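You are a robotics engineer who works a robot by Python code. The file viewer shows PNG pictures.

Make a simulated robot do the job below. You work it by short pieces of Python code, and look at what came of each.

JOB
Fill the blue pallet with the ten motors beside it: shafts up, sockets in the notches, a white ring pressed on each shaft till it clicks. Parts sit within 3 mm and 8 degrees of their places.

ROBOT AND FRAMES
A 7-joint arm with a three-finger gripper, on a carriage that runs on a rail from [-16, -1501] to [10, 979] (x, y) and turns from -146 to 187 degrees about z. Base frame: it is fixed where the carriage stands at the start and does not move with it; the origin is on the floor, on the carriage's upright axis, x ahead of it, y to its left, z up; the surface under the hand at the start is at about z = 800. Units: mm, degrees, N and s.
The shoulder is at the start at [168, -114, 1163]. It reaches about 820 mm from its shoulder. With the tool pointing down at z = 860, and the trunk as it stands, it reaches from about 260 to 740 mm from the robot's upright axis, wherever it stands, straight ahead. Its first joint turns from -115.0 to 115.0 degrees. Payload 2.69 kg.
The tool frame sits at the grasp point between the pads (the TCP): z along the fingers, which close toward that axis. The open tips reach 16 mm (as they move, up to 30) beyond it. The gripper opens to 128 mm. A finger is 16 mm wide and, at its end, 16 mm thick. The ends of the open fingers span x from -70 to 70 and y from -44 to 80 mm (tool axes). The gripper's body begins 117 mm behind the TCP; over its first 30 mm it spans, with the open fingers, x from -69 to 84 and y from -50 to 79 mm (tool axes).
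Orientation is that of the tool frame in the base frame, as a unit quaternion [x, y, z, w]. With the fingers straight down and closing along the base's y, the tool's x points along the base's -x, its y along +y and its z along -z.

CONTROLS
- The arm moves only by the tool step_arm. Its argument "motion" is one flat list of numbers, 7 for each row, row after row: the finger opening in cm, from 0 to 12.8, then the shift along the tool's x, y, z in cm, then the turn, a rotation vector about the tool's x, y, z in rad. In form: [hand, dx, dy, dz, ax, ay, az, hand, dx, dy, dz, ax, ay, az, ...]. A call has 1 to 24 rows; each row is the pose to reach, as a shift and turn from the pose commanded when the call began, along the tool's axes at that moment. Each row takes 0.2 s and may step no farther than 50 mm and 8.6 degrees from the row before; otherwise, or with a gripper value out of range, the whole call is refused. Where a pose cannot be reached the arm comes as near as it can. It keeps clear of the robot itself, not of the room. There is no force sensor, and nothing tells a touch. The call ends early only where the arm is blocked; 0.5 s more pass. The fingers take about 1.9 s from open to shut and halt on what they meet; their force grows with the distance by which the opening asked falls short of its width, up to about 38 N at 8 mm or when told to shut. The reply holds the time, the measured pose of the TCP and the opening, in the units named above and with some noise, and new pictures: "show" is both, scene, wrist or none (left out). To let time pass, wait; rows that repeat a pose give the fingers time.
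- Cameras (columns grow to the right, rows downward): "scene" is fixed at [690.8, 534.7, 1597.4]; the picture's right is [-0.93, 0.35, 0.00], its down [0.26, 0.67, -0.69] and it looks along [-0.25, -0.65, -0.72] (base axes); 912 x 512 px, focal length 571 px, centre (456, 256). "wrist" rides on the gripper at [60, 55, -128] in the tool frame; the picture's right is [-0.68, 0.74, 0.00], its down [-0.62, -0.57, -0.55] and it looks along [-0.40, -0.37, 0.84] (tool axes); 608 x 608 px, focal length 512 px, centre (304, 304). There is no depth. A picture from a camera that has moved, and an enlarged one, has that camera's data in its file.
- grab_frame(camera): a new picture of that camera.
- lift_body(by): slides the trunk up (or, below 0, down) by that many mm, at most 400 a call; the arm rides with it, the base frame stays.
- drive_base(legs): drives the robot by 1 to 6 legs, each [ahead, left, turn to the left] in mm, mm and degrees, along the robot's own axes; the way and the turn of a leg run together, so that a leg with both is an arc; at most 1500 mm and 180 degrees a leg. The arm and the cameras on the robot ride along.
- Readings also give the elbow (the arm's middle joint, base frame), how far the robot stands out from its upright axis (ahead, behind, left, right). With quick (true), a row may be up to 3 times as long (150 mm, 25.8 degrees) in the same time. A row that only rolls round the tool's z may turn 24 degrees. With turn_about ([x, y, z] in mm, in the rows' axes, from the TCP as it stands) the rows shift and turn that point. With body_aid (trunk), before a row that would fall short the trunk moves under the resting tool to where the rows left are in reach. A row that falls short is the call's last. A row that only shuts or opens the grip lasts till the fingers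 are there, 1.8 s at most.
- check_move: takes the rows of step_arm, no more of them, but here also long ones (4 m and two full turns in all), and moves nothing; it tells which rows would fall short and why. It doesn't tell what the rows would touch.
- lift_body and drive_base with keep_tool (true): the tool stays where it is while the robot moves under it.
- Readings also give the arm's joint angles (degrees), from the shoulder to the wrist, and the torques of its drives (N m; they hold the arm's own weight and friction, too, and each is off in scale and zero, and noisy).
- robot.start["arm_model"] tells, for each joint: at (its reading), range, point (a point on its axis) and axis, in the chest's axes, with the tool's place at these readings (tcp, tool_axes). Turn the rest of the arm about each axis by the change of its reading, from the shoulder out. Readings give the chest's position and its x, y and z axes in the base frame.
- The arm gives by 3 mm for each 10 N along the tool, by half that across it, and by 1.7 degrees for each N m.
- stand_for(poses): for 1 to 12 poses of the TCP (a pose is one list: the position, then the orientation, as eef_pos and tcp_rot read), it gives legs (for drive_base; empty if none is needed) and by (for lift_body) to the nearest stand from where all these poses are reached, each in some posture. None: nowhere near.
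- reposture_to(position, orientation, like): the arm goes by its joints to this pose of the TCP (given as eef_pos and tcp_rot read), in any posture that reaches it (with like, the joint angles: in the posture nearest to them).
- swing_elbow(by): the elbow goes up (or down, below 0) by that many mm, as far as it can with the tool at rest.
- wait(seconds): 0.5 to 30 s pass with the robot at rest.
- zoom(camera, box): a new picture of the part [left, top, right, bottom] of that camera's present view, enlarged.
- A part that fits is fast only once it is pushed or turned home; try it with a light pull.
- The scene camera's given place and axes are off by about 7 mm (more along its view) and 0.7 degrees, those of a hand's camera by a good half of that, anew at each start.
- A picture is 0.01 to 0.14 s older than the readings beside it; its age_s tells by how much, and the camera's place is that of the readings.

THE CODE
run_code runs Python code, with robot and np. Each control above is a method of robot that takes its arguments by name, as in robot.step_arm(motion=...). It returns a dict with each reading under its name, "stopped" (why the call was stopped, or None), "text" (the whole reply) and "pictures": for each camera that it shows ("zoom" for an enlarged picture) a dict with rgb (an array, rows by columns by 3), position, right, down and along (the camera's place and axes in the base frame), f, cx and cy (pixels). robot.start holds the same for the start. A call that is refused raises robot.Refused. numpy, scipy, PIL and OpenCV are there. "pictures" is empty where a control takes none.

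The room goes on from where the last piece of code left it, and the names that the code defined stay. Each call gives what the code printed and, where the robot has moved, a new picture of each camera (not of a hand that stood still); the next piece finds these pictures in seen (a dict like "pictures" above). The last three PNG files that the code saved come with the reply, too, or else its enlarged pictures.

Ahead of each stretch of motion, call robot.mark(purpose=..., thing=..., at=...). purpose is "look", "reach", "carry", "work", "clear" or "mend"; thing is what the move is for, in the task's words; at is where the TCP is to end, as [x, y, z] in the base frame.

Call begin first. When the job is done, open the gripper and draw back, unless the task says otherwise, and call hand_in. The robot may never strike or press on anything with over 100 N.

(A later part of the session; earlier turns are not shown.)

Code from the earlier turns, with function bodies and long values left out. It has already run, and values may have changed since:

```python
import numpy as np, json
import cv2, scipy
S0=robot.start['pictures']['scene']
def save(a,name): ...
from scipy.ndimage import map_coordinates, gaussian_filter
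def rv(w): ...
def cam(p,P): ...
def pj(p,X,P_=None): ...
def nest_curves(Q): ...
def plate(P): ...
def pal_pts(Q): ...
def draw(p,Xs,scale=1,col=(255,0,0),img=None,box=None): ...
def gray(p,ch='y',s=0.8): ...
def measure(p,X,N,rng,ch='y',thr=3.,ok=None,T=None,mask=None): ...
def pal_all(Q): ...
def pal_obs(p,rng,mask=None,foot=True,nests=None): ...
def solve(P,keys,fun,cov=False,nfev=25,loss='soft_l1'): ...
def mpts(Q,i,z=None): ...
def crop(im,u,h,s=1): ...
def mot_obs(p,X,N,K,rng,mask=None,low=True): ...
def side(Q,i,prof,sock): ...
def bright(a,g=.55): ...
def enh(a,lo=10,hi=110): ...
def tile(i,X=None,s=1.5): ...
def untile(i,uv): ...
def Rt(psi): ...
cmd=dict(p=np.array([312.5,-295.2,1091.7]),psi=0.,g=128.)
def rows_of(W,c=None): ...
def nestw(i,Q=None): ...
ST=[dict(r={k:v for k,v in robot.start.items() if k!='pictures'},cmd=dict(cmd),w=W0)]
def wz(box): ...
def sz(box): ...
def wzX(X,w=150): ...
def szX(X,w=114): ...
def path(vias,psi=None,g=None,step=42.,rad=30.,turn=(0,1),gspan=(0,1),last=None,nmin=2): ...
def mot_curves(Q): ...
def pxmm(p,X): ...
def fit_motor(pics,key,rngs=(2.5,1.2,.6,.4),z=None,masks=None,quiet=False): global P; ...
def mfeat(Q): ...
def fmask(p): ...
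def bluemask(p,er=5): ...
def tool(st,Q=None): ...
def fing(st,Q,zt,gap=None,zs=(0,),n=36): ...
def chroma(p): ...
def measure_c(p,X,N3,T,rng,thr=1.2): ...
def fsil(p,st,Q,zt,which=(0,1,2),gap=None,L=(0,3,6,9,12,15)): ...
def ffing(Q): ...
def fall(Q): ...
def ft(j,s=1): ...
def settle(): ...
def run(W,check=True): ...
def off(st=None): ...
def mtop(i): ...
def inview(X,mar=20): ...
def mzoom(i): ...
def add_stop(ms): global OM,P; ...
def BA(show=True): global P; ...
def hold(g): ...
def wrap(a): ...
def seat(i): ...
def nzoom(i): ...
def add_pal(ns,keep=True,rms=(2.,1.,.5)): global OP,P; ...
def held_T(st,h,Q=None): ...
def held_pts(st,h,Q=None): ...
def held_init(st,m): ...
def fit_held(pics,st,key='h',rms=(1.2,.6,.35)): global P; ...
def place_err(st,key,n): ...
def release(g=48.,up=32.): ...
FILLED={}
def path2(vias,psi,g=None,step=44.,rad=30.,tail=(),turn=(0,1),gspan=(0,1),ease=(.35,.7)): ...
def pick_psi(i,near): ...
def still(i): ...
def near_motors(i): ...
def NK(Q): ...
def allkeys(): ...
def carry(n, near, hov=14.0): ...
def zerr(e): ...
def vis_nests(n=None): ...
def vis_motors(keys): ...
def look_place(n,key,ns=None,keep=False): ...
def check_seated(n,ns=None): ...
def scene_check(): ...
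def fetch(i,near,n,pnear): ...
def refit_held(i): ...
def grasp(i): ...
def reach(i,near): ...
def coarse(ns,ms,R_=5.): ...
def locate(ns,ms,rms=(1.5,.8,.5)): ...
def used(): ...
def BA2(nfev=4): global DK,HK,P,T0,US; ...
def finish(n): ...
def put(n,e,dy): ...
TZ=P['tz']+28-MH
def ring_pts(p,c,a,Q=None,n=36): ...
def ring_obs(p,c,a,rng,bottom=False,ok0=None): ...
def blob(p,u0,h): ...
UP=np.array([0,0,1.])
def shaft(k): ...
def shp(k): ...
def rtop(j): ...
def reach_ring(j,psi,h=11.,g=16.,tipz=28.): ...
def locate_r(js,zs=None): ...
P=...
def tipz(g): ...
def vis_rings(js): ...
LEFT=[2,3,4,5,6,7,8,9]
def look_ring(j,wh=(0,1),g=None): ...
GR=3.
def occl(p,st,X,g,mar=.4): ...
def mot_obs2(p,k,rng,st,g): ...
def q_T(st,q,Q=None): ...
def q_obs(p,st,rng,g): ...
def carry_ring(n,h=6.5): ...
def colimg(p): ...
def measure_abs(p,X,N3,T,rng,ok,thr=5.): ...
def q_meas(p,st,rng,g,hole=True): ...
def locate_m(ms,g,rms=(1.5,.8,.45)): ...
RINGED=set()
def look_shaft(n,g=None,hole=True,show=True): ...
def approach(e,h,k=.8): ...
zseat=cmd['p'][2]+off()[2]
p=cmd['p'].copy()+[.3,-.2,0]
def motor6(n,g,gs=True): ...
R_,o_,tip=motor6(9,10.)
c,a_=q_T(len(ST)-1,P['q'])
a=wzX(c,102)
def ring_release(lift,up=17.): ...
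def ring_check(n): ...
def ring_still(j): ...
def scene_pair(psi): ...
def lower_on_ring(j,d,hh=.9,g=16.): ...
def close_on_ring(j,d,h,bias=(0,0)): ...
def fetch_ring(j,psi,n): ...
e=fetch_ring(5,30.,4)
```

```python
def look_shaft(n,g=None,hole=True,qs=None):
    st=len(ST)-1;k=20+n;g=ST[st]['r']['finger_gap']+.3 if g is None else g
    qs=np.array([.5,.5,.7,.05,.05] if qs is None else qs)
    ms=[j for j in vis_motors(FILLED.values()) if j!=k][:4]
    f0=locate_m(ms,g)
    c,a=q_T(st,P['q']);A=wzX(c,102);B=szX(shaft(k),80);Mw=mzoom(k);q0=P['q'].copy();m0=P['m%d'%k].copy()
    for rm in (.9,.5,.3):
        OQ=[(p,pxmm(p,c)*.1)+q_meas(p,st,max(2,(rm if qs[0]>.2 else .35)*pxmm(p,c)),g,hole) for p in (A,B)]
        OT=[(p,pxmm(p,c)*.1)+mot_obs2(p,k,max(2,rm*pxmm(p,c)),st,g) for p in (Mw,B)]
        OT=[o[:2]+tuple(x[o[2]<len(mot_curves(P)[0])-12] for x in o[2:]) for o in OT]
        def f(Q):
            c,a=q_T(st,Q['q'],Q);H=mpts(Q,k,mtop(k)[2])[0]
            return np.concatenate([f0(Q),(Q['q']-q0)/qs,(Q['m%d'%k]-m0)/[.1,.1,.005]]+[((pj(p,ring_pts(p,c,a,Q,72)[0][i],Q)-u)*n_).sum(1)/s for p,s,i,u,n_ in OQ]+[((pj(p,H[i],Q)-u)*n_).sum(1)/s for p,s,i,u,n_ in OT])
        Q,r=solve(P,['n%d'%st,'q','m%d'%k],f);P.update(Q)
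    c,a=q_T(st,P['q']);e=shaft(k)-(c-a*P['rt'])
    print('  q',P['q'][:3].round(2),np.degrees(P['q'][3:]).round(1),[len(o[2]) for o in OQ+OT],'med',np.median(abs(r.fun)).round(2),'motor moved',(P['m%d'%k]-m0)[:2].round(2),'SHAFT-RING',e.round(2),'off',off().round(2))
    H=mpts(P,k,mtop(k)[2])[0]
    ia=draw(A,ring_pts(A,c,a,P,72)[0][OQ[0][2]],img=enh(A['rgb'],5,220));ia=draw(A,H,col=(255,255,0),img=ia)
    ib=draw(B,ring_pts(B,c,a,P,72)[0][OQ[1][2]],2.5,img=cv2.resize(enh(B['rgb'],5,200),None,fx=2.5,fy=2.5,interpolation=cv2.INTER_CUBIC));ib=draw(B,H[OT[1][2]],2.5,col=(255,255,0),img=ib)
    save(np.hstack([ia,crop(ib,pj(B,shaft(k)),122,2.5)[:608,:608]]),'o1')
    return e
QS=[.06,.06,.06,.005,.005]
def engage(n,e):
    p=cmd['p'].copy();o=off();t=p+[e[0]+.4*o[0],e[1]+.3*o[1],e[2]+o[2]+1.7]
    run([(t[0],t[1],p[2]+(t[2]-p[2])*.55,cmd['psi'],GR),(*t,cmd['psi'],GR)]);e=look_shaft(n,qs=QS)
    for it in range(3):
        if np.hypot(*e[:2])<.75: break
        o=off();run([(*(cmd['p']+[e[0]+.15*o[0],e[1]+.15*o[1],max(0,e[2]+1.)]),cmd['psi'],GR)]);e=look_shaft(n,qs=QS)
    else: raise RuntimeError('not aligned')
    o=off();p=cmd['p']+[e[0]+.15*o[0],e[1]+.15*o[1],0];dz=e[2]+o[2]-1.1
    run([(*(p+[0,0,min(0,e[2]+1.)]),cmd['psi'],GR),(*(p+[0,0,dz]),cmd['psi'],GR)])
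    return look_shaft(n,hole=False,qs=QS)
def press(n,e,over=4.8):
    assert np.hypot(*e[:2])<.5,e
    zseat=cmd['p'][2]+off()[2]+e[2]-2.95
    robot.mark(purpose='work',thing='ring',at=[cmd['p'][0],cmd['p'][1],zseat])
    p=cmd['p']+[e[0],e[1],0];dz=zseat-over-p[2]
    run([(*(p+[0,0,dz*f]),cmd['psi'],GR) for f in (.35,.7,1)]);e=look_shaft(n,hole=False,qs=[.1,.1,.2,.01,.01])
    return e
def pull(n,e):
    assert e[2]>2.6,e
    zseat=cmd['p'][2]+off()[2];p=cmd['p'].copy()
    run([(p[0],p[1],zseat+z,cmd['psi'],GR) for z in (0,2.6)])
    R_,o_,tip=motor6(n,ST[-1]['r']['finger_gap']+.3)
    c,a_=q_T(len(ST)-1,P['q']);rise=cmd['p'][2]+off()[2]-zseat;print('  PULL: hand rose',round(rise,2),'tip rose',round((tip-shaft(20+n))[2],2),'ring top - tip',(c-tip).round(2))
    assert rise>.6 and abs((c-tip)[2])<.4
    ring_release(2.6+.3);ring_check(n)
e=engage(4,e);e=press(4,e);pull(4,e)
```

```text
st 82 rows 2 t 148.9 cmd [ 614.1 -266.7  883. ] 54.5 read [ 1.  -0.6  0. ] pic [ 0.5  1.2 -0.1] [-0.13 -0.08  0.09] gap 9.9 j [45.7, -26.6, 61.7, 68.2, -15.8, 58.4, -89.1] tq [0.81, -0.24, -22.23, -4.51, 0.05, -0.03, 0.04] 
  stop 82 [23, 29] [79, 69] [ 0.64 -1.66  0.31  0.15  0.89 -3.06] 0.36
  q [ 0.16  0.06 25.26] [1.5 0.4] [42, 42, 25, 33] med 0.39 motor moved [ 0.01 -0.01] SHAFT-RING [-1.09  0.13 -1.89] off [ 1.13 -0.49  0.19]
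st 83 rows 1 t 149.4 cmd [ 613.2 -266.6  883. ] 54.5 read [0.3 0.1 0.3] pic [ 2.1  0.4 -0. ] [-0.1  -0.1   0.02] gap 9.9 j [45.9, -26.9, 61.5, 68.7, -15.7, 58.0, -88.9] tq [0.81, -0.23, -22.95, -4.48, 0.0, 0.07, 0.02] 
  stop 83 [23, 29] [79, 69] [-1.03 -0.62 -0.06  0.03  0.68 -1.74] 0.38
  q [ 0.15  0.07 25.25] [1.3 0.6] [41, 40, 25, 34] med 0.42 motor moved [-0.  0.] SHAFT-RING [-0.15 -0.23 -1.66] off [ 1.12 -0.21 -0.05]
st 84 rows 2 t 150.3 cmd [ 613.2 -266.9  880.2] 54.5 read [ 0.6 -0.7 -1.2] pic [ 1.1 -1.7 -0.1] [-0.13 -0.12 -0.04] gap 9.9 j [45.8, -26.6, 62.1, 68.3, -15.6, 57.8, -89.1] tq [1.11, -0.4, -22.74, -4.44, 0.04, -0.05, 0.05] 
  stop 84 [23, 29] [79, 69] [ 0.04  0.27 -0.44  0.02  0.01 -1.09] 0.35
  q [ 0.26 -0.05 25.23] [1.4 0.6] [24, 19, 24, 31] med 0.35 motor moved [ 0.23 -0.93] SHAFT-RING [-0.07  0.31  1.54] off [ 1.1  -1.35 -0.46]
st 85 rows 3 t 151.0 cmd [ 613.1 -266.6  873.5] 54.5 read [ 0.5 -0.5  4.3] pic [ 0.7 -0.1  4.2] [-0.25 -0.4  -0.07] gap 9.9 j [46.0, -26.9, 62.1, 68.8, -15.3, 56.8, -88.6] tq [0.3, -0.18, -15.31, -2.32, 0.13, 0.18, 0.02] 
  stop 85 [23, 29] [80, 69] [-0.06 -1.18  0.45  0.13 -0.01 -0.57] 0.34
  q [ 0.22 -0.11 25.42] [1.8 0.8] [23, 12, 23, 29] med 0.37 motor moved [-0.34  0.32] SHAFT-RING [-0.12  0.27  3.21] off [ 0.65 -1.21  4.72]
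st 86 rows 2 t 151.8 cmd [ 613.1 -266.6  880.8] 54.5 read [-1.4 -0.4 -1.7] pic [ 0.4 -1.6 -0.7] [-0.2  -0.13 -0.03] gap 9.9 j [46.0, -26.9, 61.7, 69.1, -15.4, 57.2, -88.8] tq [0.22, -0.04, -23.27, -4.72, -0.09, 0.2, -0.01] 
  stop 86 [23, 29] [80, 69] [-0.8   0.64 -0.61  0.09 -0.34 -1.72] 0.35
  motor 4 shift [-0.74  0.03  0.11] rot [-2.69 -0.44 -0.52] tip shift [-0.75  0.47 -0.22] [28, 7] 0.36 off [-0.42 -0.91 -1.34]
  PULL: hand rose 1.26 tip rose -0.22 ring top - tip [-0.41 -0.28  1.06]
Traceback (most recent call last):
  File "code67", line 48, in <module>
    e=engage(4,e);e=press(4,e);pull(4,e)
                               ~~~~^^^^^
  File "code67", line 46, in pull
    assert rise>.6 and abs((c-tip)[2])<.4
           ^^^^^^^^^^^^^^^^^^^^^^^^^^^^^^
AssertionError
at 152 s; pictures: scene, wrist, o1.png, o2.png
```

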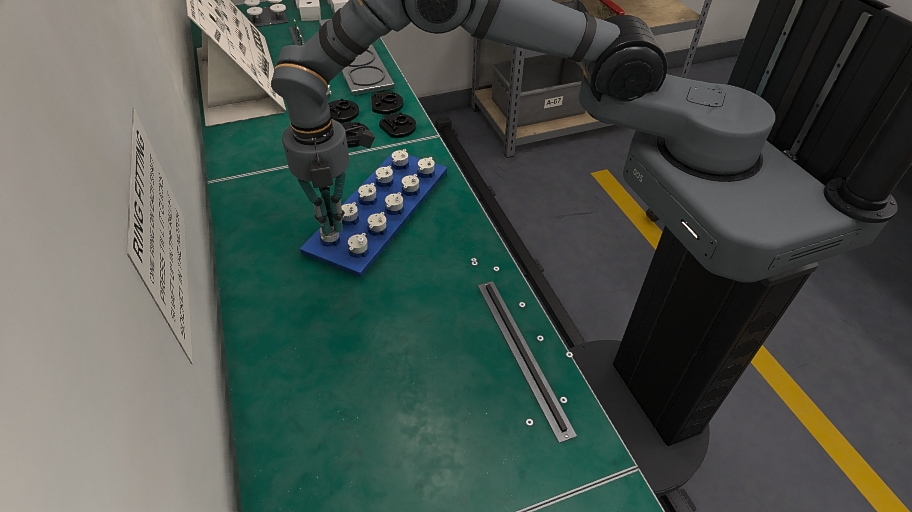

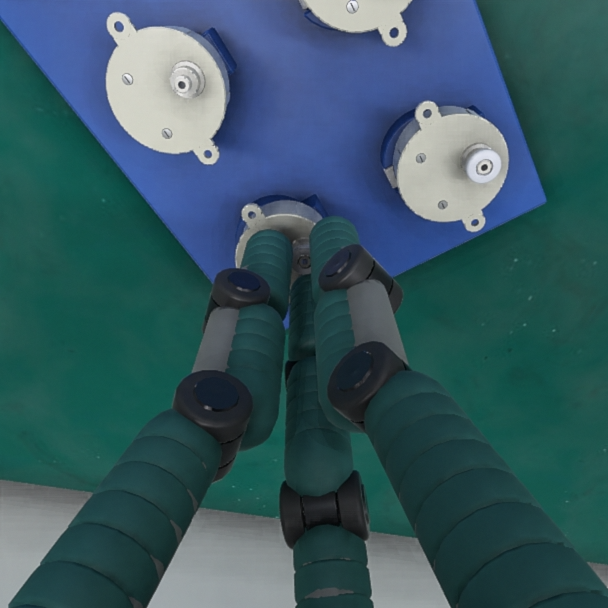

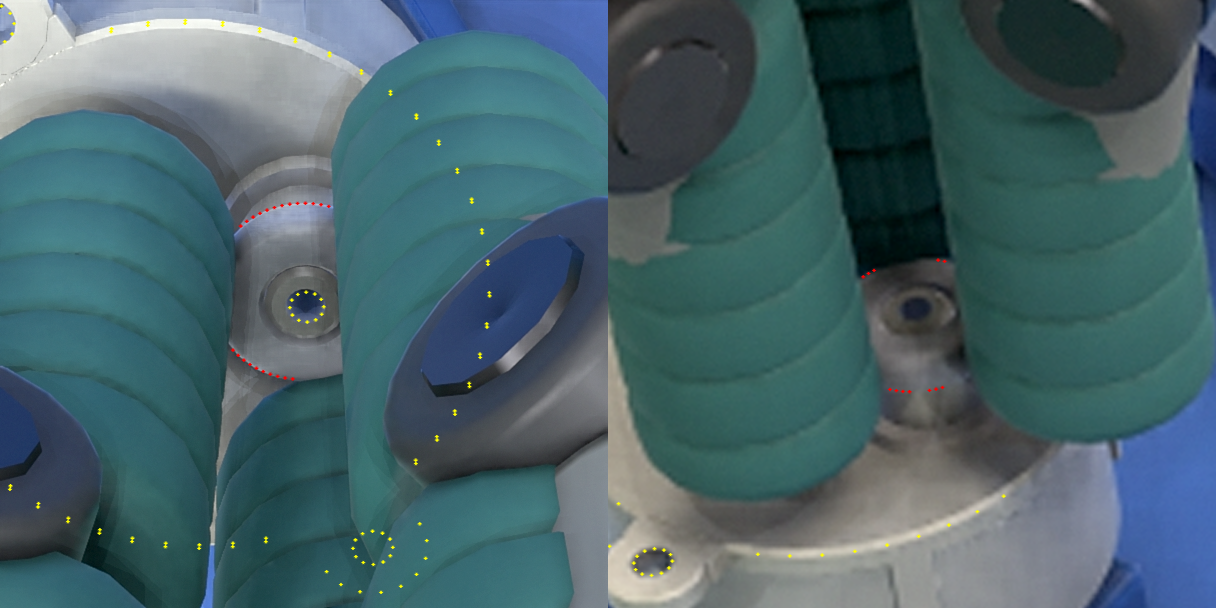

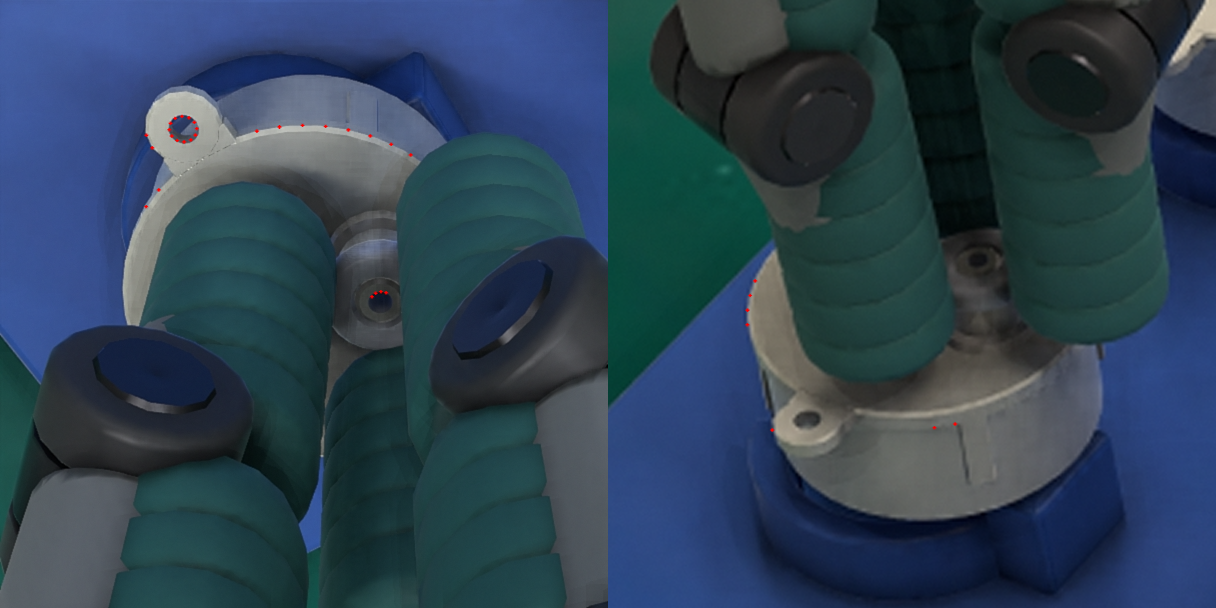

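```python
def motor6(n,g):
    st=len(ST)-1;k=20+n;ms=[j for j in vis_motors(FILLED.values()) if j!=k][:4];f0=locate_m(ms,g)
    m=P['m%d'%k];c=mtop(k);pics=[mzoom(k),szX(c,80)];P['d6']=np.zeros(6);L,N0,K=mot_curves(P);Rz=rv([0,0,m[2]])
    def T(Q): return rv(Q['d6'][3:])@Rz,c+Q['d6'][:3]
    X=L@Rz.T+c;N=N0@Rz.T;G=np.array([[x,y,z] for x in np.arange(-1.75,1.8,.25) for y in np.arange(-1.75,1.8,.25) for z in np.arange(-.5,3.6,.25)]);sc=0
    for p in pics:
        V=cam(p,P)[1]-X;V/=np.linalg.norm(V,axis=1)[:,None];fc=(V*N).sum(1)
        ok=((np.isin(K,(0,1))&(fc<0))|((K==5)&(fc>.15))|(K==3))&~occl(p,st,X,g,1.);g_=gray(p,'r',1.5)
        a=pj(p,G[:,None]+(X-.3*N)[ok]);b=pj(p,G[:,None]+(X+.3*N)[ok])
        sc=sc+np.clip(map_coordinates(g_,[a[...,1],a[...,0]],order=1)-map_coordinates(g_,[b[...,1],b[...,0]],order=1),-30,50).sum(1)
    P['d6'][:3]=G[sc.argmax()]
    for rm in (.7,.5,.35):
        R,o=T(P);X=L@R.T+o;N=N0@R.T;O=[]
        for p in pics:
            s=pxmm(p,c);a=mot_obs(p,X,N,K,max(2,rm*s),low=False);kp=~occl(p,st,X[a[0]],g);O.append((p,s*.1)+tuple(x[kp] for x in a))
        def f(Q):
            R,o=T(Q);X=L@R.T+o
            return np.concatenate([f0(Q),Q['d6']/[1,1,3,.05,.05,.03]]+[((pj(p,X[i],Q)-u)*n_).sum(1)/s for p,s,i,u,n_ in O])
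        Q,r=solve(P,['n%d'%st,'d6'],f);P.update(Q)
    R,o=T(P);X=L@R.T+o;tip=o+R@[-P['sx'],0,P['sh']]
    print('  motor',n,'shift',P['d6'][:3].round(2),'rot',np.degrees(P['d6'][3:]).round(2),'tip shift',(tip-shaft(k)).round(2),[len(x[2]) for x in O],np.median(abs(r.fun)).round(2),'off',off().round(2))
    save(np.hstack([draw(pics[0],X[O[0][2]]),crop(draw(pics[1],X[O[1][2]],1.6),pj(pics[1],c),190,1.6)[:608,:608]]),'o2')
    return R,o,tip
R_,o_,tip=motor6(4,10.2);c,a_=q_T(len(ST)-1,P['q']);print((c-tip).round(2))
assert abs((c-tip)[2])<.4 and (tip-shaft(24))[2]>.6
ring_release(2.2);ring_check(4)
```

```text
stop 86 [23, 29] [80, 69] [-0.8   0.64 -0.61  0.09 -0.34 -1.72] 0.35
  motor 4 shift [-0.92  0.27  1.02] rot [ 0.2  -1.91  0.39] tip shift [-1.24  0.2   0.85] [29, 30] 0.34 off [-0.41 -0.93 -1.34]
[ 0.09 -0.02 -0.01]
st 87 rows 4 t 153.4 cmd [ 613.1 -266.6  895.6] 54.5 read [ 0.3 -1.4  0.1] pic [-0.5 -1.2  0.6] [-0.09 -0.06 -0.06] gap 15.8 j [45.8, -26.6, 59.6, 69.4, -16.1, 59.4, -89.5] tq [-0.05, 0.25, -22.11, -4.84, -0.13, 0.12, -0.02] 
  stop 87 [23, 29] [78, 69] [-0.2  -0.19 -0.45  0.11  0.24 -0.6 ] 0.38
  motor 4 shift [-0.47  0.17 -0.17] rot [ 0.19 -0.07  0.75] tip shift [-0.56  0.07 -0.15] [42, 60] 0.39 off [-0.71 -1.49  0.19]
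RING 4 top - tip [0.01 0.04 0.04] [93, 94] 0.87
at 153 s; pictures: scene, wrist, o2.png, o3.png
```

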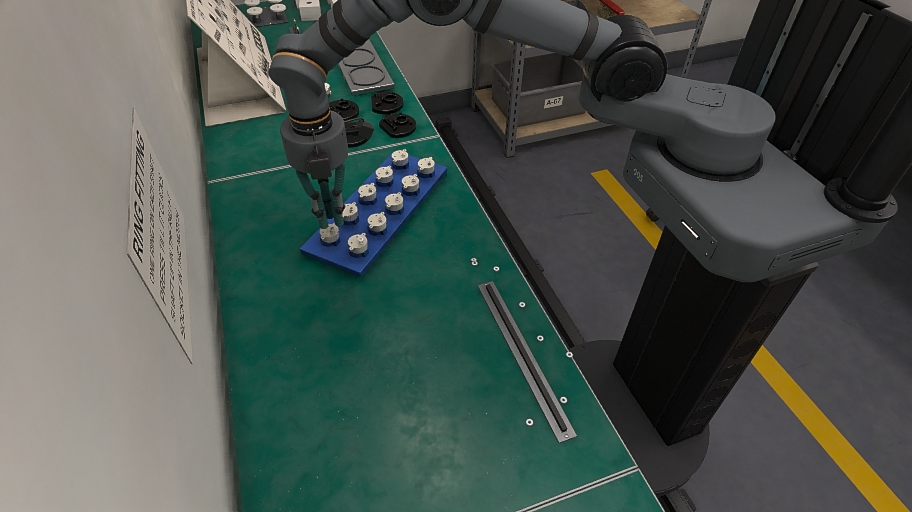

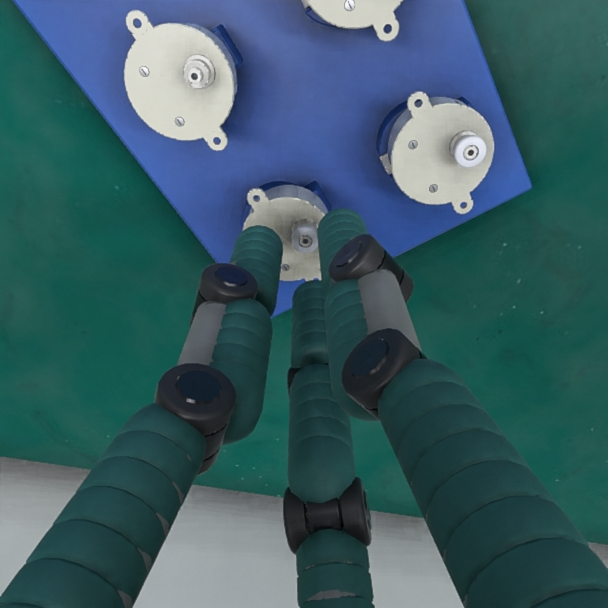

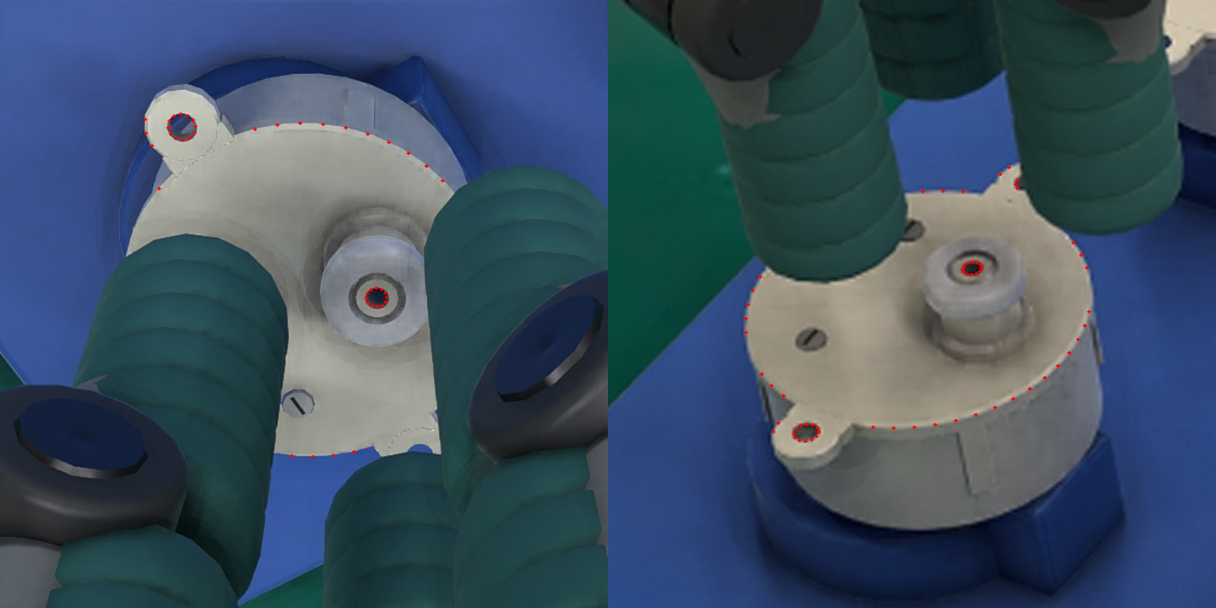

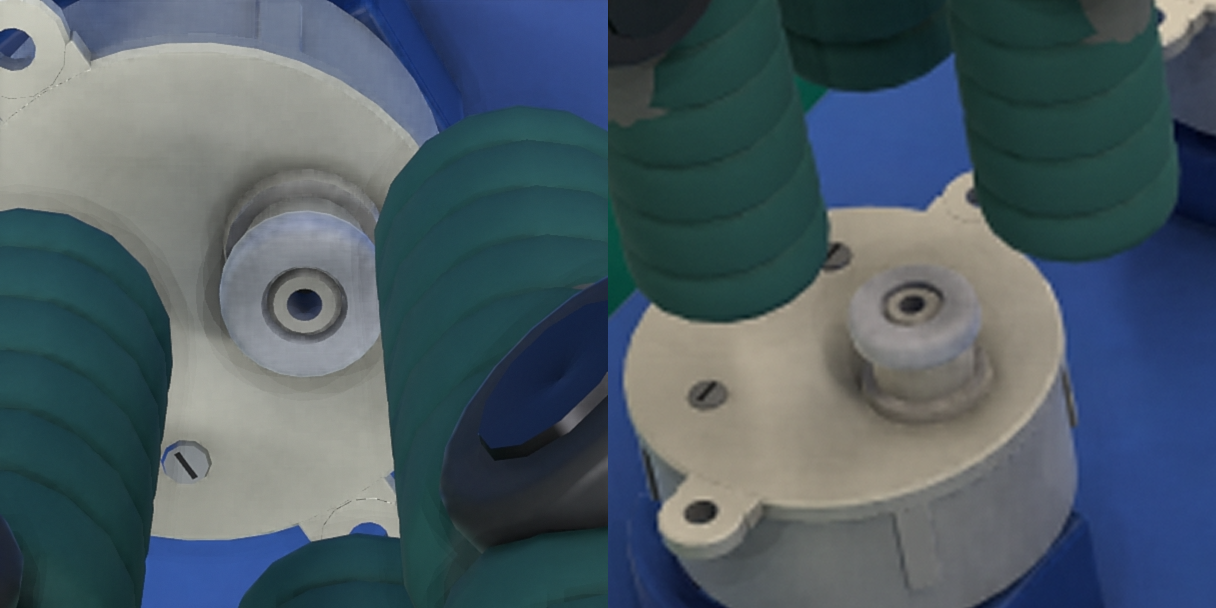

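```python
def fit_ring(n,e):
    e=engage(n,e);e=press(n,e);pull(n,e)
e=fetch_ring(9,30.,8);fit_ring(8,e)
```

```text
st 88 rows 16 t 157.0 cmd [424.5 189.4 838.9] 30.0 read [-1.5 -2.3 -1.5] pic [ 0.2 -1.5 -2.3] [ 0.   -0.1   0.03] gap 15.8 j [30.4, -79.9, 52.1, 110.4, -5.4, 20.1, 14.7] tq [0.83, -0.43, -18.42, -1.98, 0.05, -0.06, 0.02] 
  stop 88 [9, 8] [36, 51] (np.float64(1.0), np.float64(-1.0)) [ 0.35 -1.24  0.9   0.53 -0.4   1.  ] 0.41
  ring-tool [-0.66  2.69] tips above table 8.7 off [ 0.66 -2.69 -1.29] 46 0.39
st 89 rows 3 t 157.8 cmd [424.1 191.3 829.8] 30.0 read [-0.6 -2.1  0.4] pic [-0.3 -1.2 -0.2] [-0.03 -0.06  0.07] gap 15.8 j [30.1, -79.9, 53.6, 109.8, -5.1, 19.1, 15.1] tq [0.53, -0.24, -18.8, -2.28, 0.0, -0.05, 0.04] 
  stop 89 [9] [46] (np.float64(1.0), np.float64(-1.5)) [ 1.66 -1.65 -1.64  0.11  0.14  0.01] 0.29
  ring-tool [-0.09  0.78] tips above table 0.69 off [ 0.48 -2.66 -0.18] 46 0.28
st 90 rows 3 t 159.1 cmd [424.  192.  827.6] 30.0 read [-0.5  0.3  1.1] pic [-0.1  0.8  1.2] [ 0.01 -0.11  0.08] gap 9.9 j [29.8, -79.7, 54.0, 109.4, -5.1, 19.2, 15.2] tq [0.54, -0.17, -18.26, -1.92, 0.02, -0.06, 0.02] 
  gripped: gap 9.9 q [-0.13 -0.13 25.18] [0.6 1. ] 43 0.44
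st 91 rows 16 t 162.7 cmd [ 522.  -265.5  887.6] 48.1 read [-0.5  0.6 -0.4] pic [1.3 0.4 0.2] [ 0.02 -0.06 -0.08] gap 9.9 j [59.6, -40.8, 50.2, 95.0, -10.4, 40.3, -77.2] tq [1.04, 0.18, -19.6, -3.97, 0.06, 0.04, -0.01] 
  stop 91 [22, 23, 27] [58, 39, 80] [ 0.06 -0.16 -0.19  0.12  2.97 -0.75] 0.34
  q [-0.12 -0.01 25.04] [1.2 0.4] [41, 46, 26, 35] med 0.36 motor moved [0.03 0.07] SHAFT-RING [-1.52  0.2  -6.69] off [ 1.4  -0.11  0.05]
st 92 rows 2 t 163.4 cmd [ 521.  -265.3  882.7] 48.1 read [ 1.6 -1.   0.3] pic [ 2.4 -1.1  0.7] [ 0.05 -0.08 -0.1 ] gap 9.9 j [59.7, -40.9, 50.9, 95.1, -10.1, 39.4, -77.0] tq [-0.15, 0.04, -19.95, -3.76, -0.04, 0.08, 0.01] 
  stop 92 [22, 23, 27] [56, 39, 80] [-0.57  0.72 -1.09  0.35  2.3  -0.8 ] 0.34
  q [-0.12 -0.03 25.06] [1.3 0.7] [42, 40, 23, 33] med 0.44 motor moved [0.01 0.01] SHAFT-RING [-1.11  0.59 -1.19] off [ 1.93 -0.63 -0.5 ]
st 93 rows 1 t 163.8 cmd [ 520.2 -264.8  882.7] 48.1 read [ 1.9 -1.1 -0.3] pic [ 0.8 -1.5 -1.2] [-0.04 -0.05 -0.09] gap 9.9 j [59.8, -41.0, 50.8, 95.3, -10.0, 39.2, -76.9] tq [0.91, -0.3, -20.19, -3.45, 0.04, 0.03, 0.01] 
  stop 93 [22, 23, 27] [56, 39, 80] [ 0.98  0.9   0.75  1.03  2.04 -1.11] 0.34
  q [-0.13 -0.05 25.06] [1.3 0.8] [42, 41, 23, 34] med 0.45 motor moved [0.   0.01] SHAFT-RING [-0.37  0.27 -1.21] off [ 2.   -0.78 -0.47]
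st 94 rows 2 t 164.6 cmd [ 520.1 -264.7  879.9] 48.1 read [-0.5 -0.8 -0.6] pic [ 1.3 -0.5 -0.2] [ 0.12  0.04 -0.06] gap 9.9 j [59.8, -41.1, 51.1, 95.5, -9.9, 38.7, -76.8] tq [1.1, -0.31, -20.07, -3.2, 0.01, 0.01, 0.06] 
  stop 94 [22, 23, 27] [55, 39, 80] [-0.24  0.34 -0.02  1.16  3.53 -0.82] 0.35
  q [-0.12 -0.04 25.12] [1.4 1. ] [22, 22, 23, 33] med 0.39 motor moved [-0.05  0.11] SHAFT-RING [0.32 0.03 1.38] off [ 1.33 -0.65 -0.23]
st 95 rows 3 t 165.4 cmd [ 520.5 -264.7  873.3] 48.1 read [ 1.5 -0.9  4.8] pic [ 1.7 -0.8  4.3] [-0.09 -0.23 -0.14] gap 9.9 j [59.8, -41.0, 51.6, 95.3, -9.8, 38.2, -76.6] tq [-0.22, 0.05, -13.2, -1.93, 0.08, -0.14, 0.03] 
  stop 95 [22, 23, 27] [54, 39, 81] [-0.64  0.16  0.39  0.6   1.43 -0.74] 0.34
  q [-0.12 -0.09 25.22] [1.8 0.9] [23, 14, 23, 31] med 0.42 motor moved [-0.01  0.08] SHAFT-RING [-0.04  0.21  3.05] off [ 1.18 -0.76  4.8 ]
st 96 rows 2 t 166.2 cmd [ 520.5 -264.7  880.7] 48.1 read [ 0.3 -0.1 -0.5] pic [ 1.5 -1.8 -1. ] [-0.   -0.08 -0.14] gap 9.9 j [59.7, -40.9, 51.1, 95.5, -9.9, 38.8, -76.8] tq [0.17, -0.13, -20.04, -3.36, -0.02, -0.02, 0.02] 
  stop 96 [22, 23, 27] [56, 39, 80] [-0.46  1.13  0.61  0.47  1.32 -0.39] 0.33
  motor 8 shift [-0.07 -0.1   1.94] rot [ 0.12 -0.61  0.16] tip shift [-0.17 -0.13  1.89] [30, 34] 0.35 off [ 1.06 -0.8  -0.41]
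  PULL: hand rose 2.19 tip rose 1.89 ring top - tip [ 0.01 -0.    0.03]
st 97 rows 4 t 167.6 cmd [ 520.5 -264.7  894.8] 48.1 read [-0.3 -0.9 -0.8] pic [0.4 0.1 0.8] [ 0.06 -0.13  0.02] gap 16.0 j [59.6, -40.7, 48.9, 96.1, -10.5, 40.6, -77.4] tq [-0.23, 0.28, -19.47, -3.9, -0.1, 0.13, 0.0] 
  stop 97 [22, 23, 27] [61, 33, 80] [-0.26  0.1  -1.4  -0.61  4.38 -0.74] 0.35
  motor 8 shift [ 0.02 -0.17 -0.17] rot [ 0.03  0.08 -1.17] tip shift [ 0.15 -0.07 -0.16] [40, 68] 0.39 off [ 0.06 -0.4  -0.78]
RING 8 top - tip [-0.02  0.    0.07] [96, 99] 0.85
at 168 s; pictures: scene, wrist, o1.png, o2.png, o3.png
```

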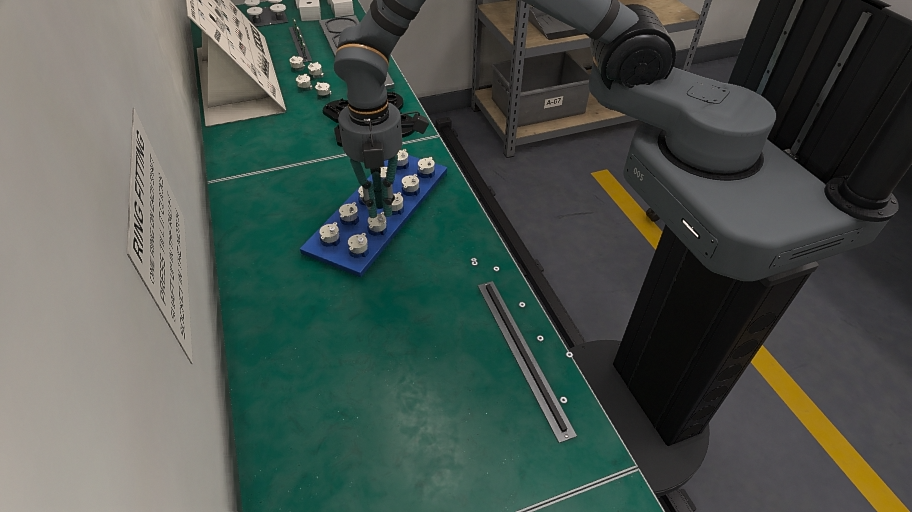

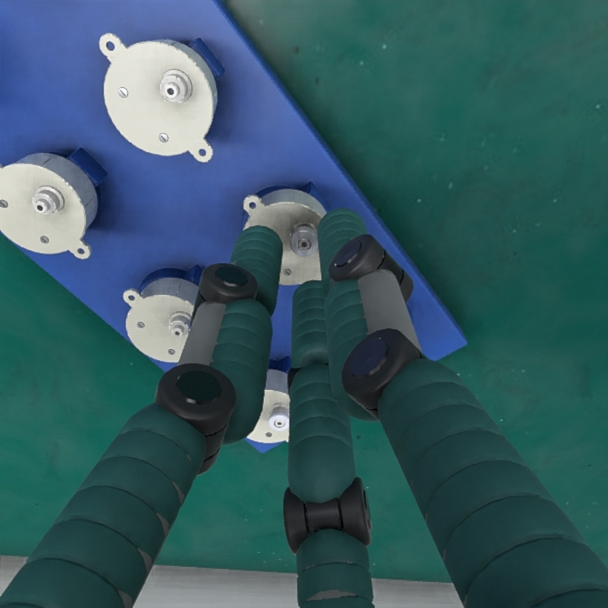

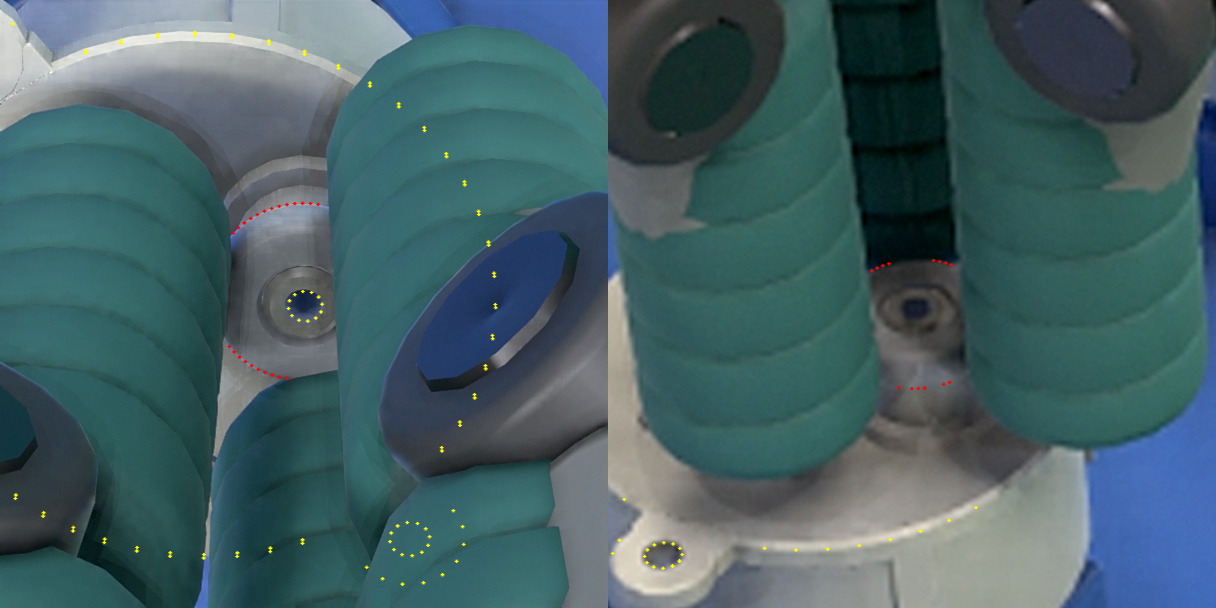

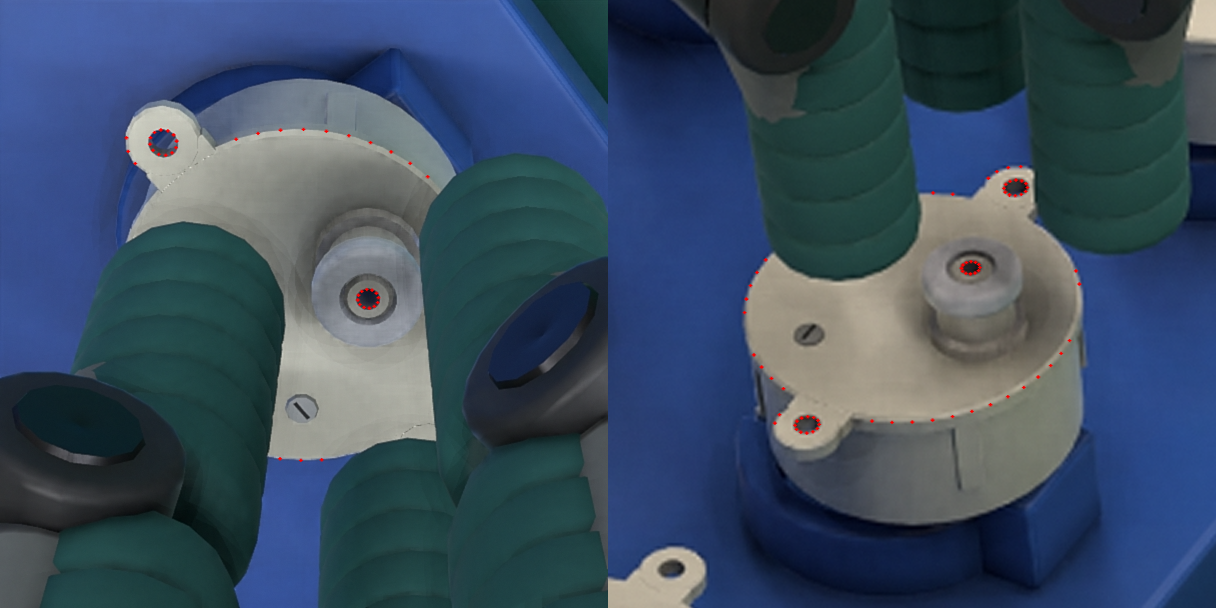

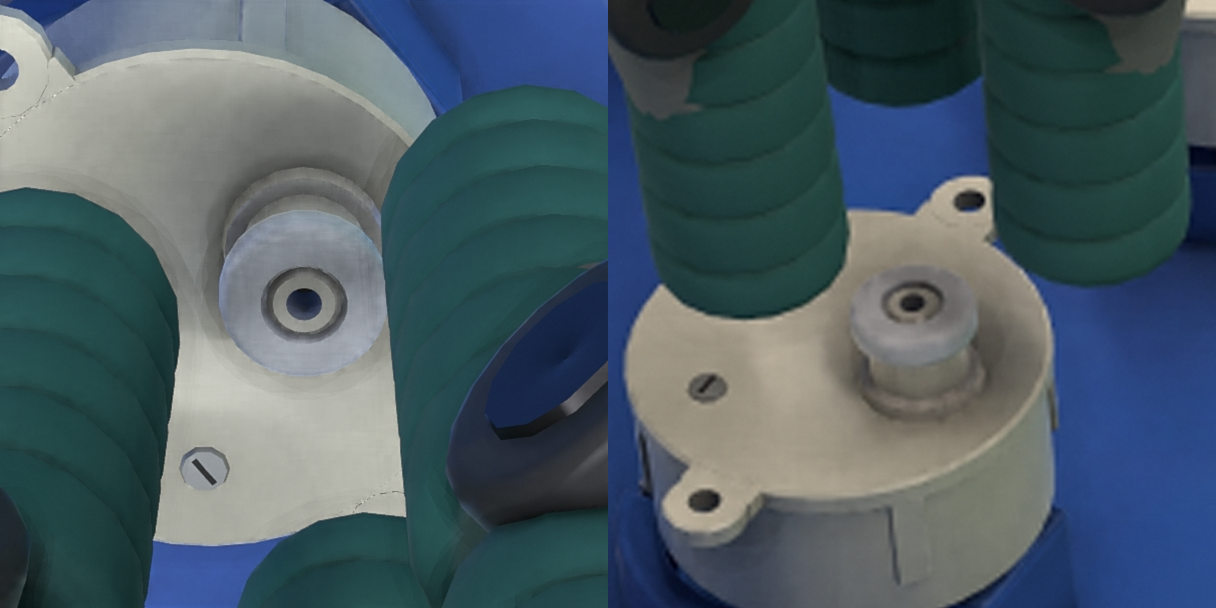

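```python
OFFP=np.array([1.,-.5,0]);OFFR=np.array([.5,-2.,0])
def reach_ring(j,psi,h=10.,g=16.,tipz=28.8,xy=None):
    t=np.r_[P['r%d'%j] if xy is None else xy,TZ+h+tipz];p=cmd['p']
    robot.mark(purpose='reach',thing='ring',at=[t[0],t[1],TZ+tipz]);t=t-OFFR
    d=t[:2]-p[:2]
    return run(path2([[*(p[:2]+d*.55),894],[t[0],t[1],868],t],psi,g=g,rad=20,gspan=(.1,.8)))
def lower_on_ring(j,d,hh=.9,g=16.):
    p=cmd['p'];o=off()-OFFR;t=np.array([p[0]+d[0]+.3*o[0],p[1]+d[1]+.3*o[1],TZ+tipz(g)+hh])
    run([(t[0],t[1],p[2]+f*(t[2]-p[2]),cmd['psi'],g) for f in (.4,.8,1)])
    return look_ring(j,scene_pair(cmd['psi']))
def carry_ring(n,h=6.5):
    s=shaft(20+n);psi=np.degrees(np.arctan2(*(S0['position'][:2]-s[:2])[::-1]))-30
    t=s+[0,0,h+P['rt']+P['q'][2]]-OFFP;p=cmd['p']
    robot.mark(purpose='carry',thing='ring',at=list(s+[0,0,P['rt']+P['q'][2]-3]))
    return run(path2([[p[0],p[1],885],[t[0],t[1],908],t],psi,rad=22))
def engage(n,e):
    p=cmd['p'].copy();o=off()-OFFP;t=p+[e[0]+.3*o[0],e[1]+.3*o[1],e[2]+o[2]+1.8]
    run([(t[0],t[1],p[2]+(t[2]-p[2])*.55,cmd['psi'],GR),(*t,cmd['psi'],GR)]);e=look_shaft(n,qs=QS)
    for it in range(3):
        if np.hypot(*e[:2])<.85: break
        o=off()-OFFP;run([(*(cmd['p']+[e[0]+.15*o[0],e[1]+.15*o[1],max(0,e[2]+1.)]),cmd['psi'],GR)]);e=look_shaft(n,qs=QS)
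    else: raise RuntimeError('not aligned')
    o=off()-OFFP;p=cmd['p']+[e[0]+.2*o[0],e[1]+.2*o[1],0];dz=e[2]+o[2]-1.1
    run([(*(p+[0,0,min(0,e[2]+1.)]),cmd['psi'],GR),(*(p+[0,0,dz]),cmd['psi'],GR)])
    return look_shaft(n,hole=False,qs=QS)
e=fetch_ring(4,30.,3)
```

```text
st 98 rows 12 t 170.3 cmd [338.2 -14.8 838.9] 30.0 read [-1.4 -0.  -1.6] pic [-0.3  0.6 -0.2] [-0.01  0.07 -0.09] gap 16.0 j [71.2, -101.9, 46.0, 134.5, 8.7, -0.7, -7.7] tq [0.88, -0.38, -15.78, -0.72, -0.11, 0.09, -0.02] 
  stop 98 [4, 2, 6] [54, 53, 54] (np.float64(1.0), np.float64(-1.0)) [ 1.34 -0.38 -0.67 -0.01  2.54  1.15] 0.63
  ring-tool [-0.45 -1.75] tips above table 9.17 off [ 0.95 -0.25 -0.82] 44 0.51
st 99 rows 3 t 171.2 cmd [337.9 -16.  829.8] 30.0 read [ 1.1 -0.4  1.3] pic [ 1.6 -0.2 -1. ] [-0.05  0.04 -0.08] gap 16.0 j [74.2, -104.1, 48.2, 132.1, 8.0, -0.3, -7.8] tq [0.97, 0.3, -15.39, -0.86, -0.13, -0.01, -0.03] 
  stop 99 [4, 2, 6] [54, 54, 54] (np.float64(0.5), np.float64(0.0)) [ 0.13  0.25  1.13 -0.18  1.31 -0.96] 0.61
  ring-tool [-0.82 -0.62] tips above table 1.0 off [ 1.63 -0.16  0.12] 44 0.53
st 100 rows 3 t 173.0 cmd [337.2 -16.6 827.6] 30.0 read [-0.8  0.5  0.4] pic [-0.4  0.7  0.7] [ 0.04 -0.12 -0.  ] gap 9.8 j [75.4, -105.2, 48.6, 131.6, 7.8, -0.4, -7.8] tq [0.43, -0.12, -15.3, -0.61, -0.04, 0.03, 0.02] 
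  gripped: gap 9.8 q [ 0.13  0.17 25.19] [0.9 0.9] 42 0.46
st 101 rows 14 t 176.2 cmd [ 565.3 -311.8  887.6] 51.6 read [0.5 0.2 2.3] pic [2.5 0.4 0.9] [-0.09 -0.04  0.23] gap 9.8 j [54.8, -31.1, 57.4, 76.4, -14.5, 53.8, -89.6] tq [1.2, -0.43, -22.46, -4.22, 0.04, -0.05, 0.06] 
  stop 101 [22, 28, 29] [78, 68, 72] [-1.8  -0.23  0.56 -0.28  0.35 -0.86] 0.43
  q [ 0.1   0.19 25.32] [ 1.8 -0.3] [42, 46, 26, 39] med 0.43 motor moved [0.06 0.07] SHAFT-RING [ 0.47 -0.52 -7.75] off [0.68 0.13 1.38]
at 176 s; pictures: scene, wrist, o2.png, o1.png
```

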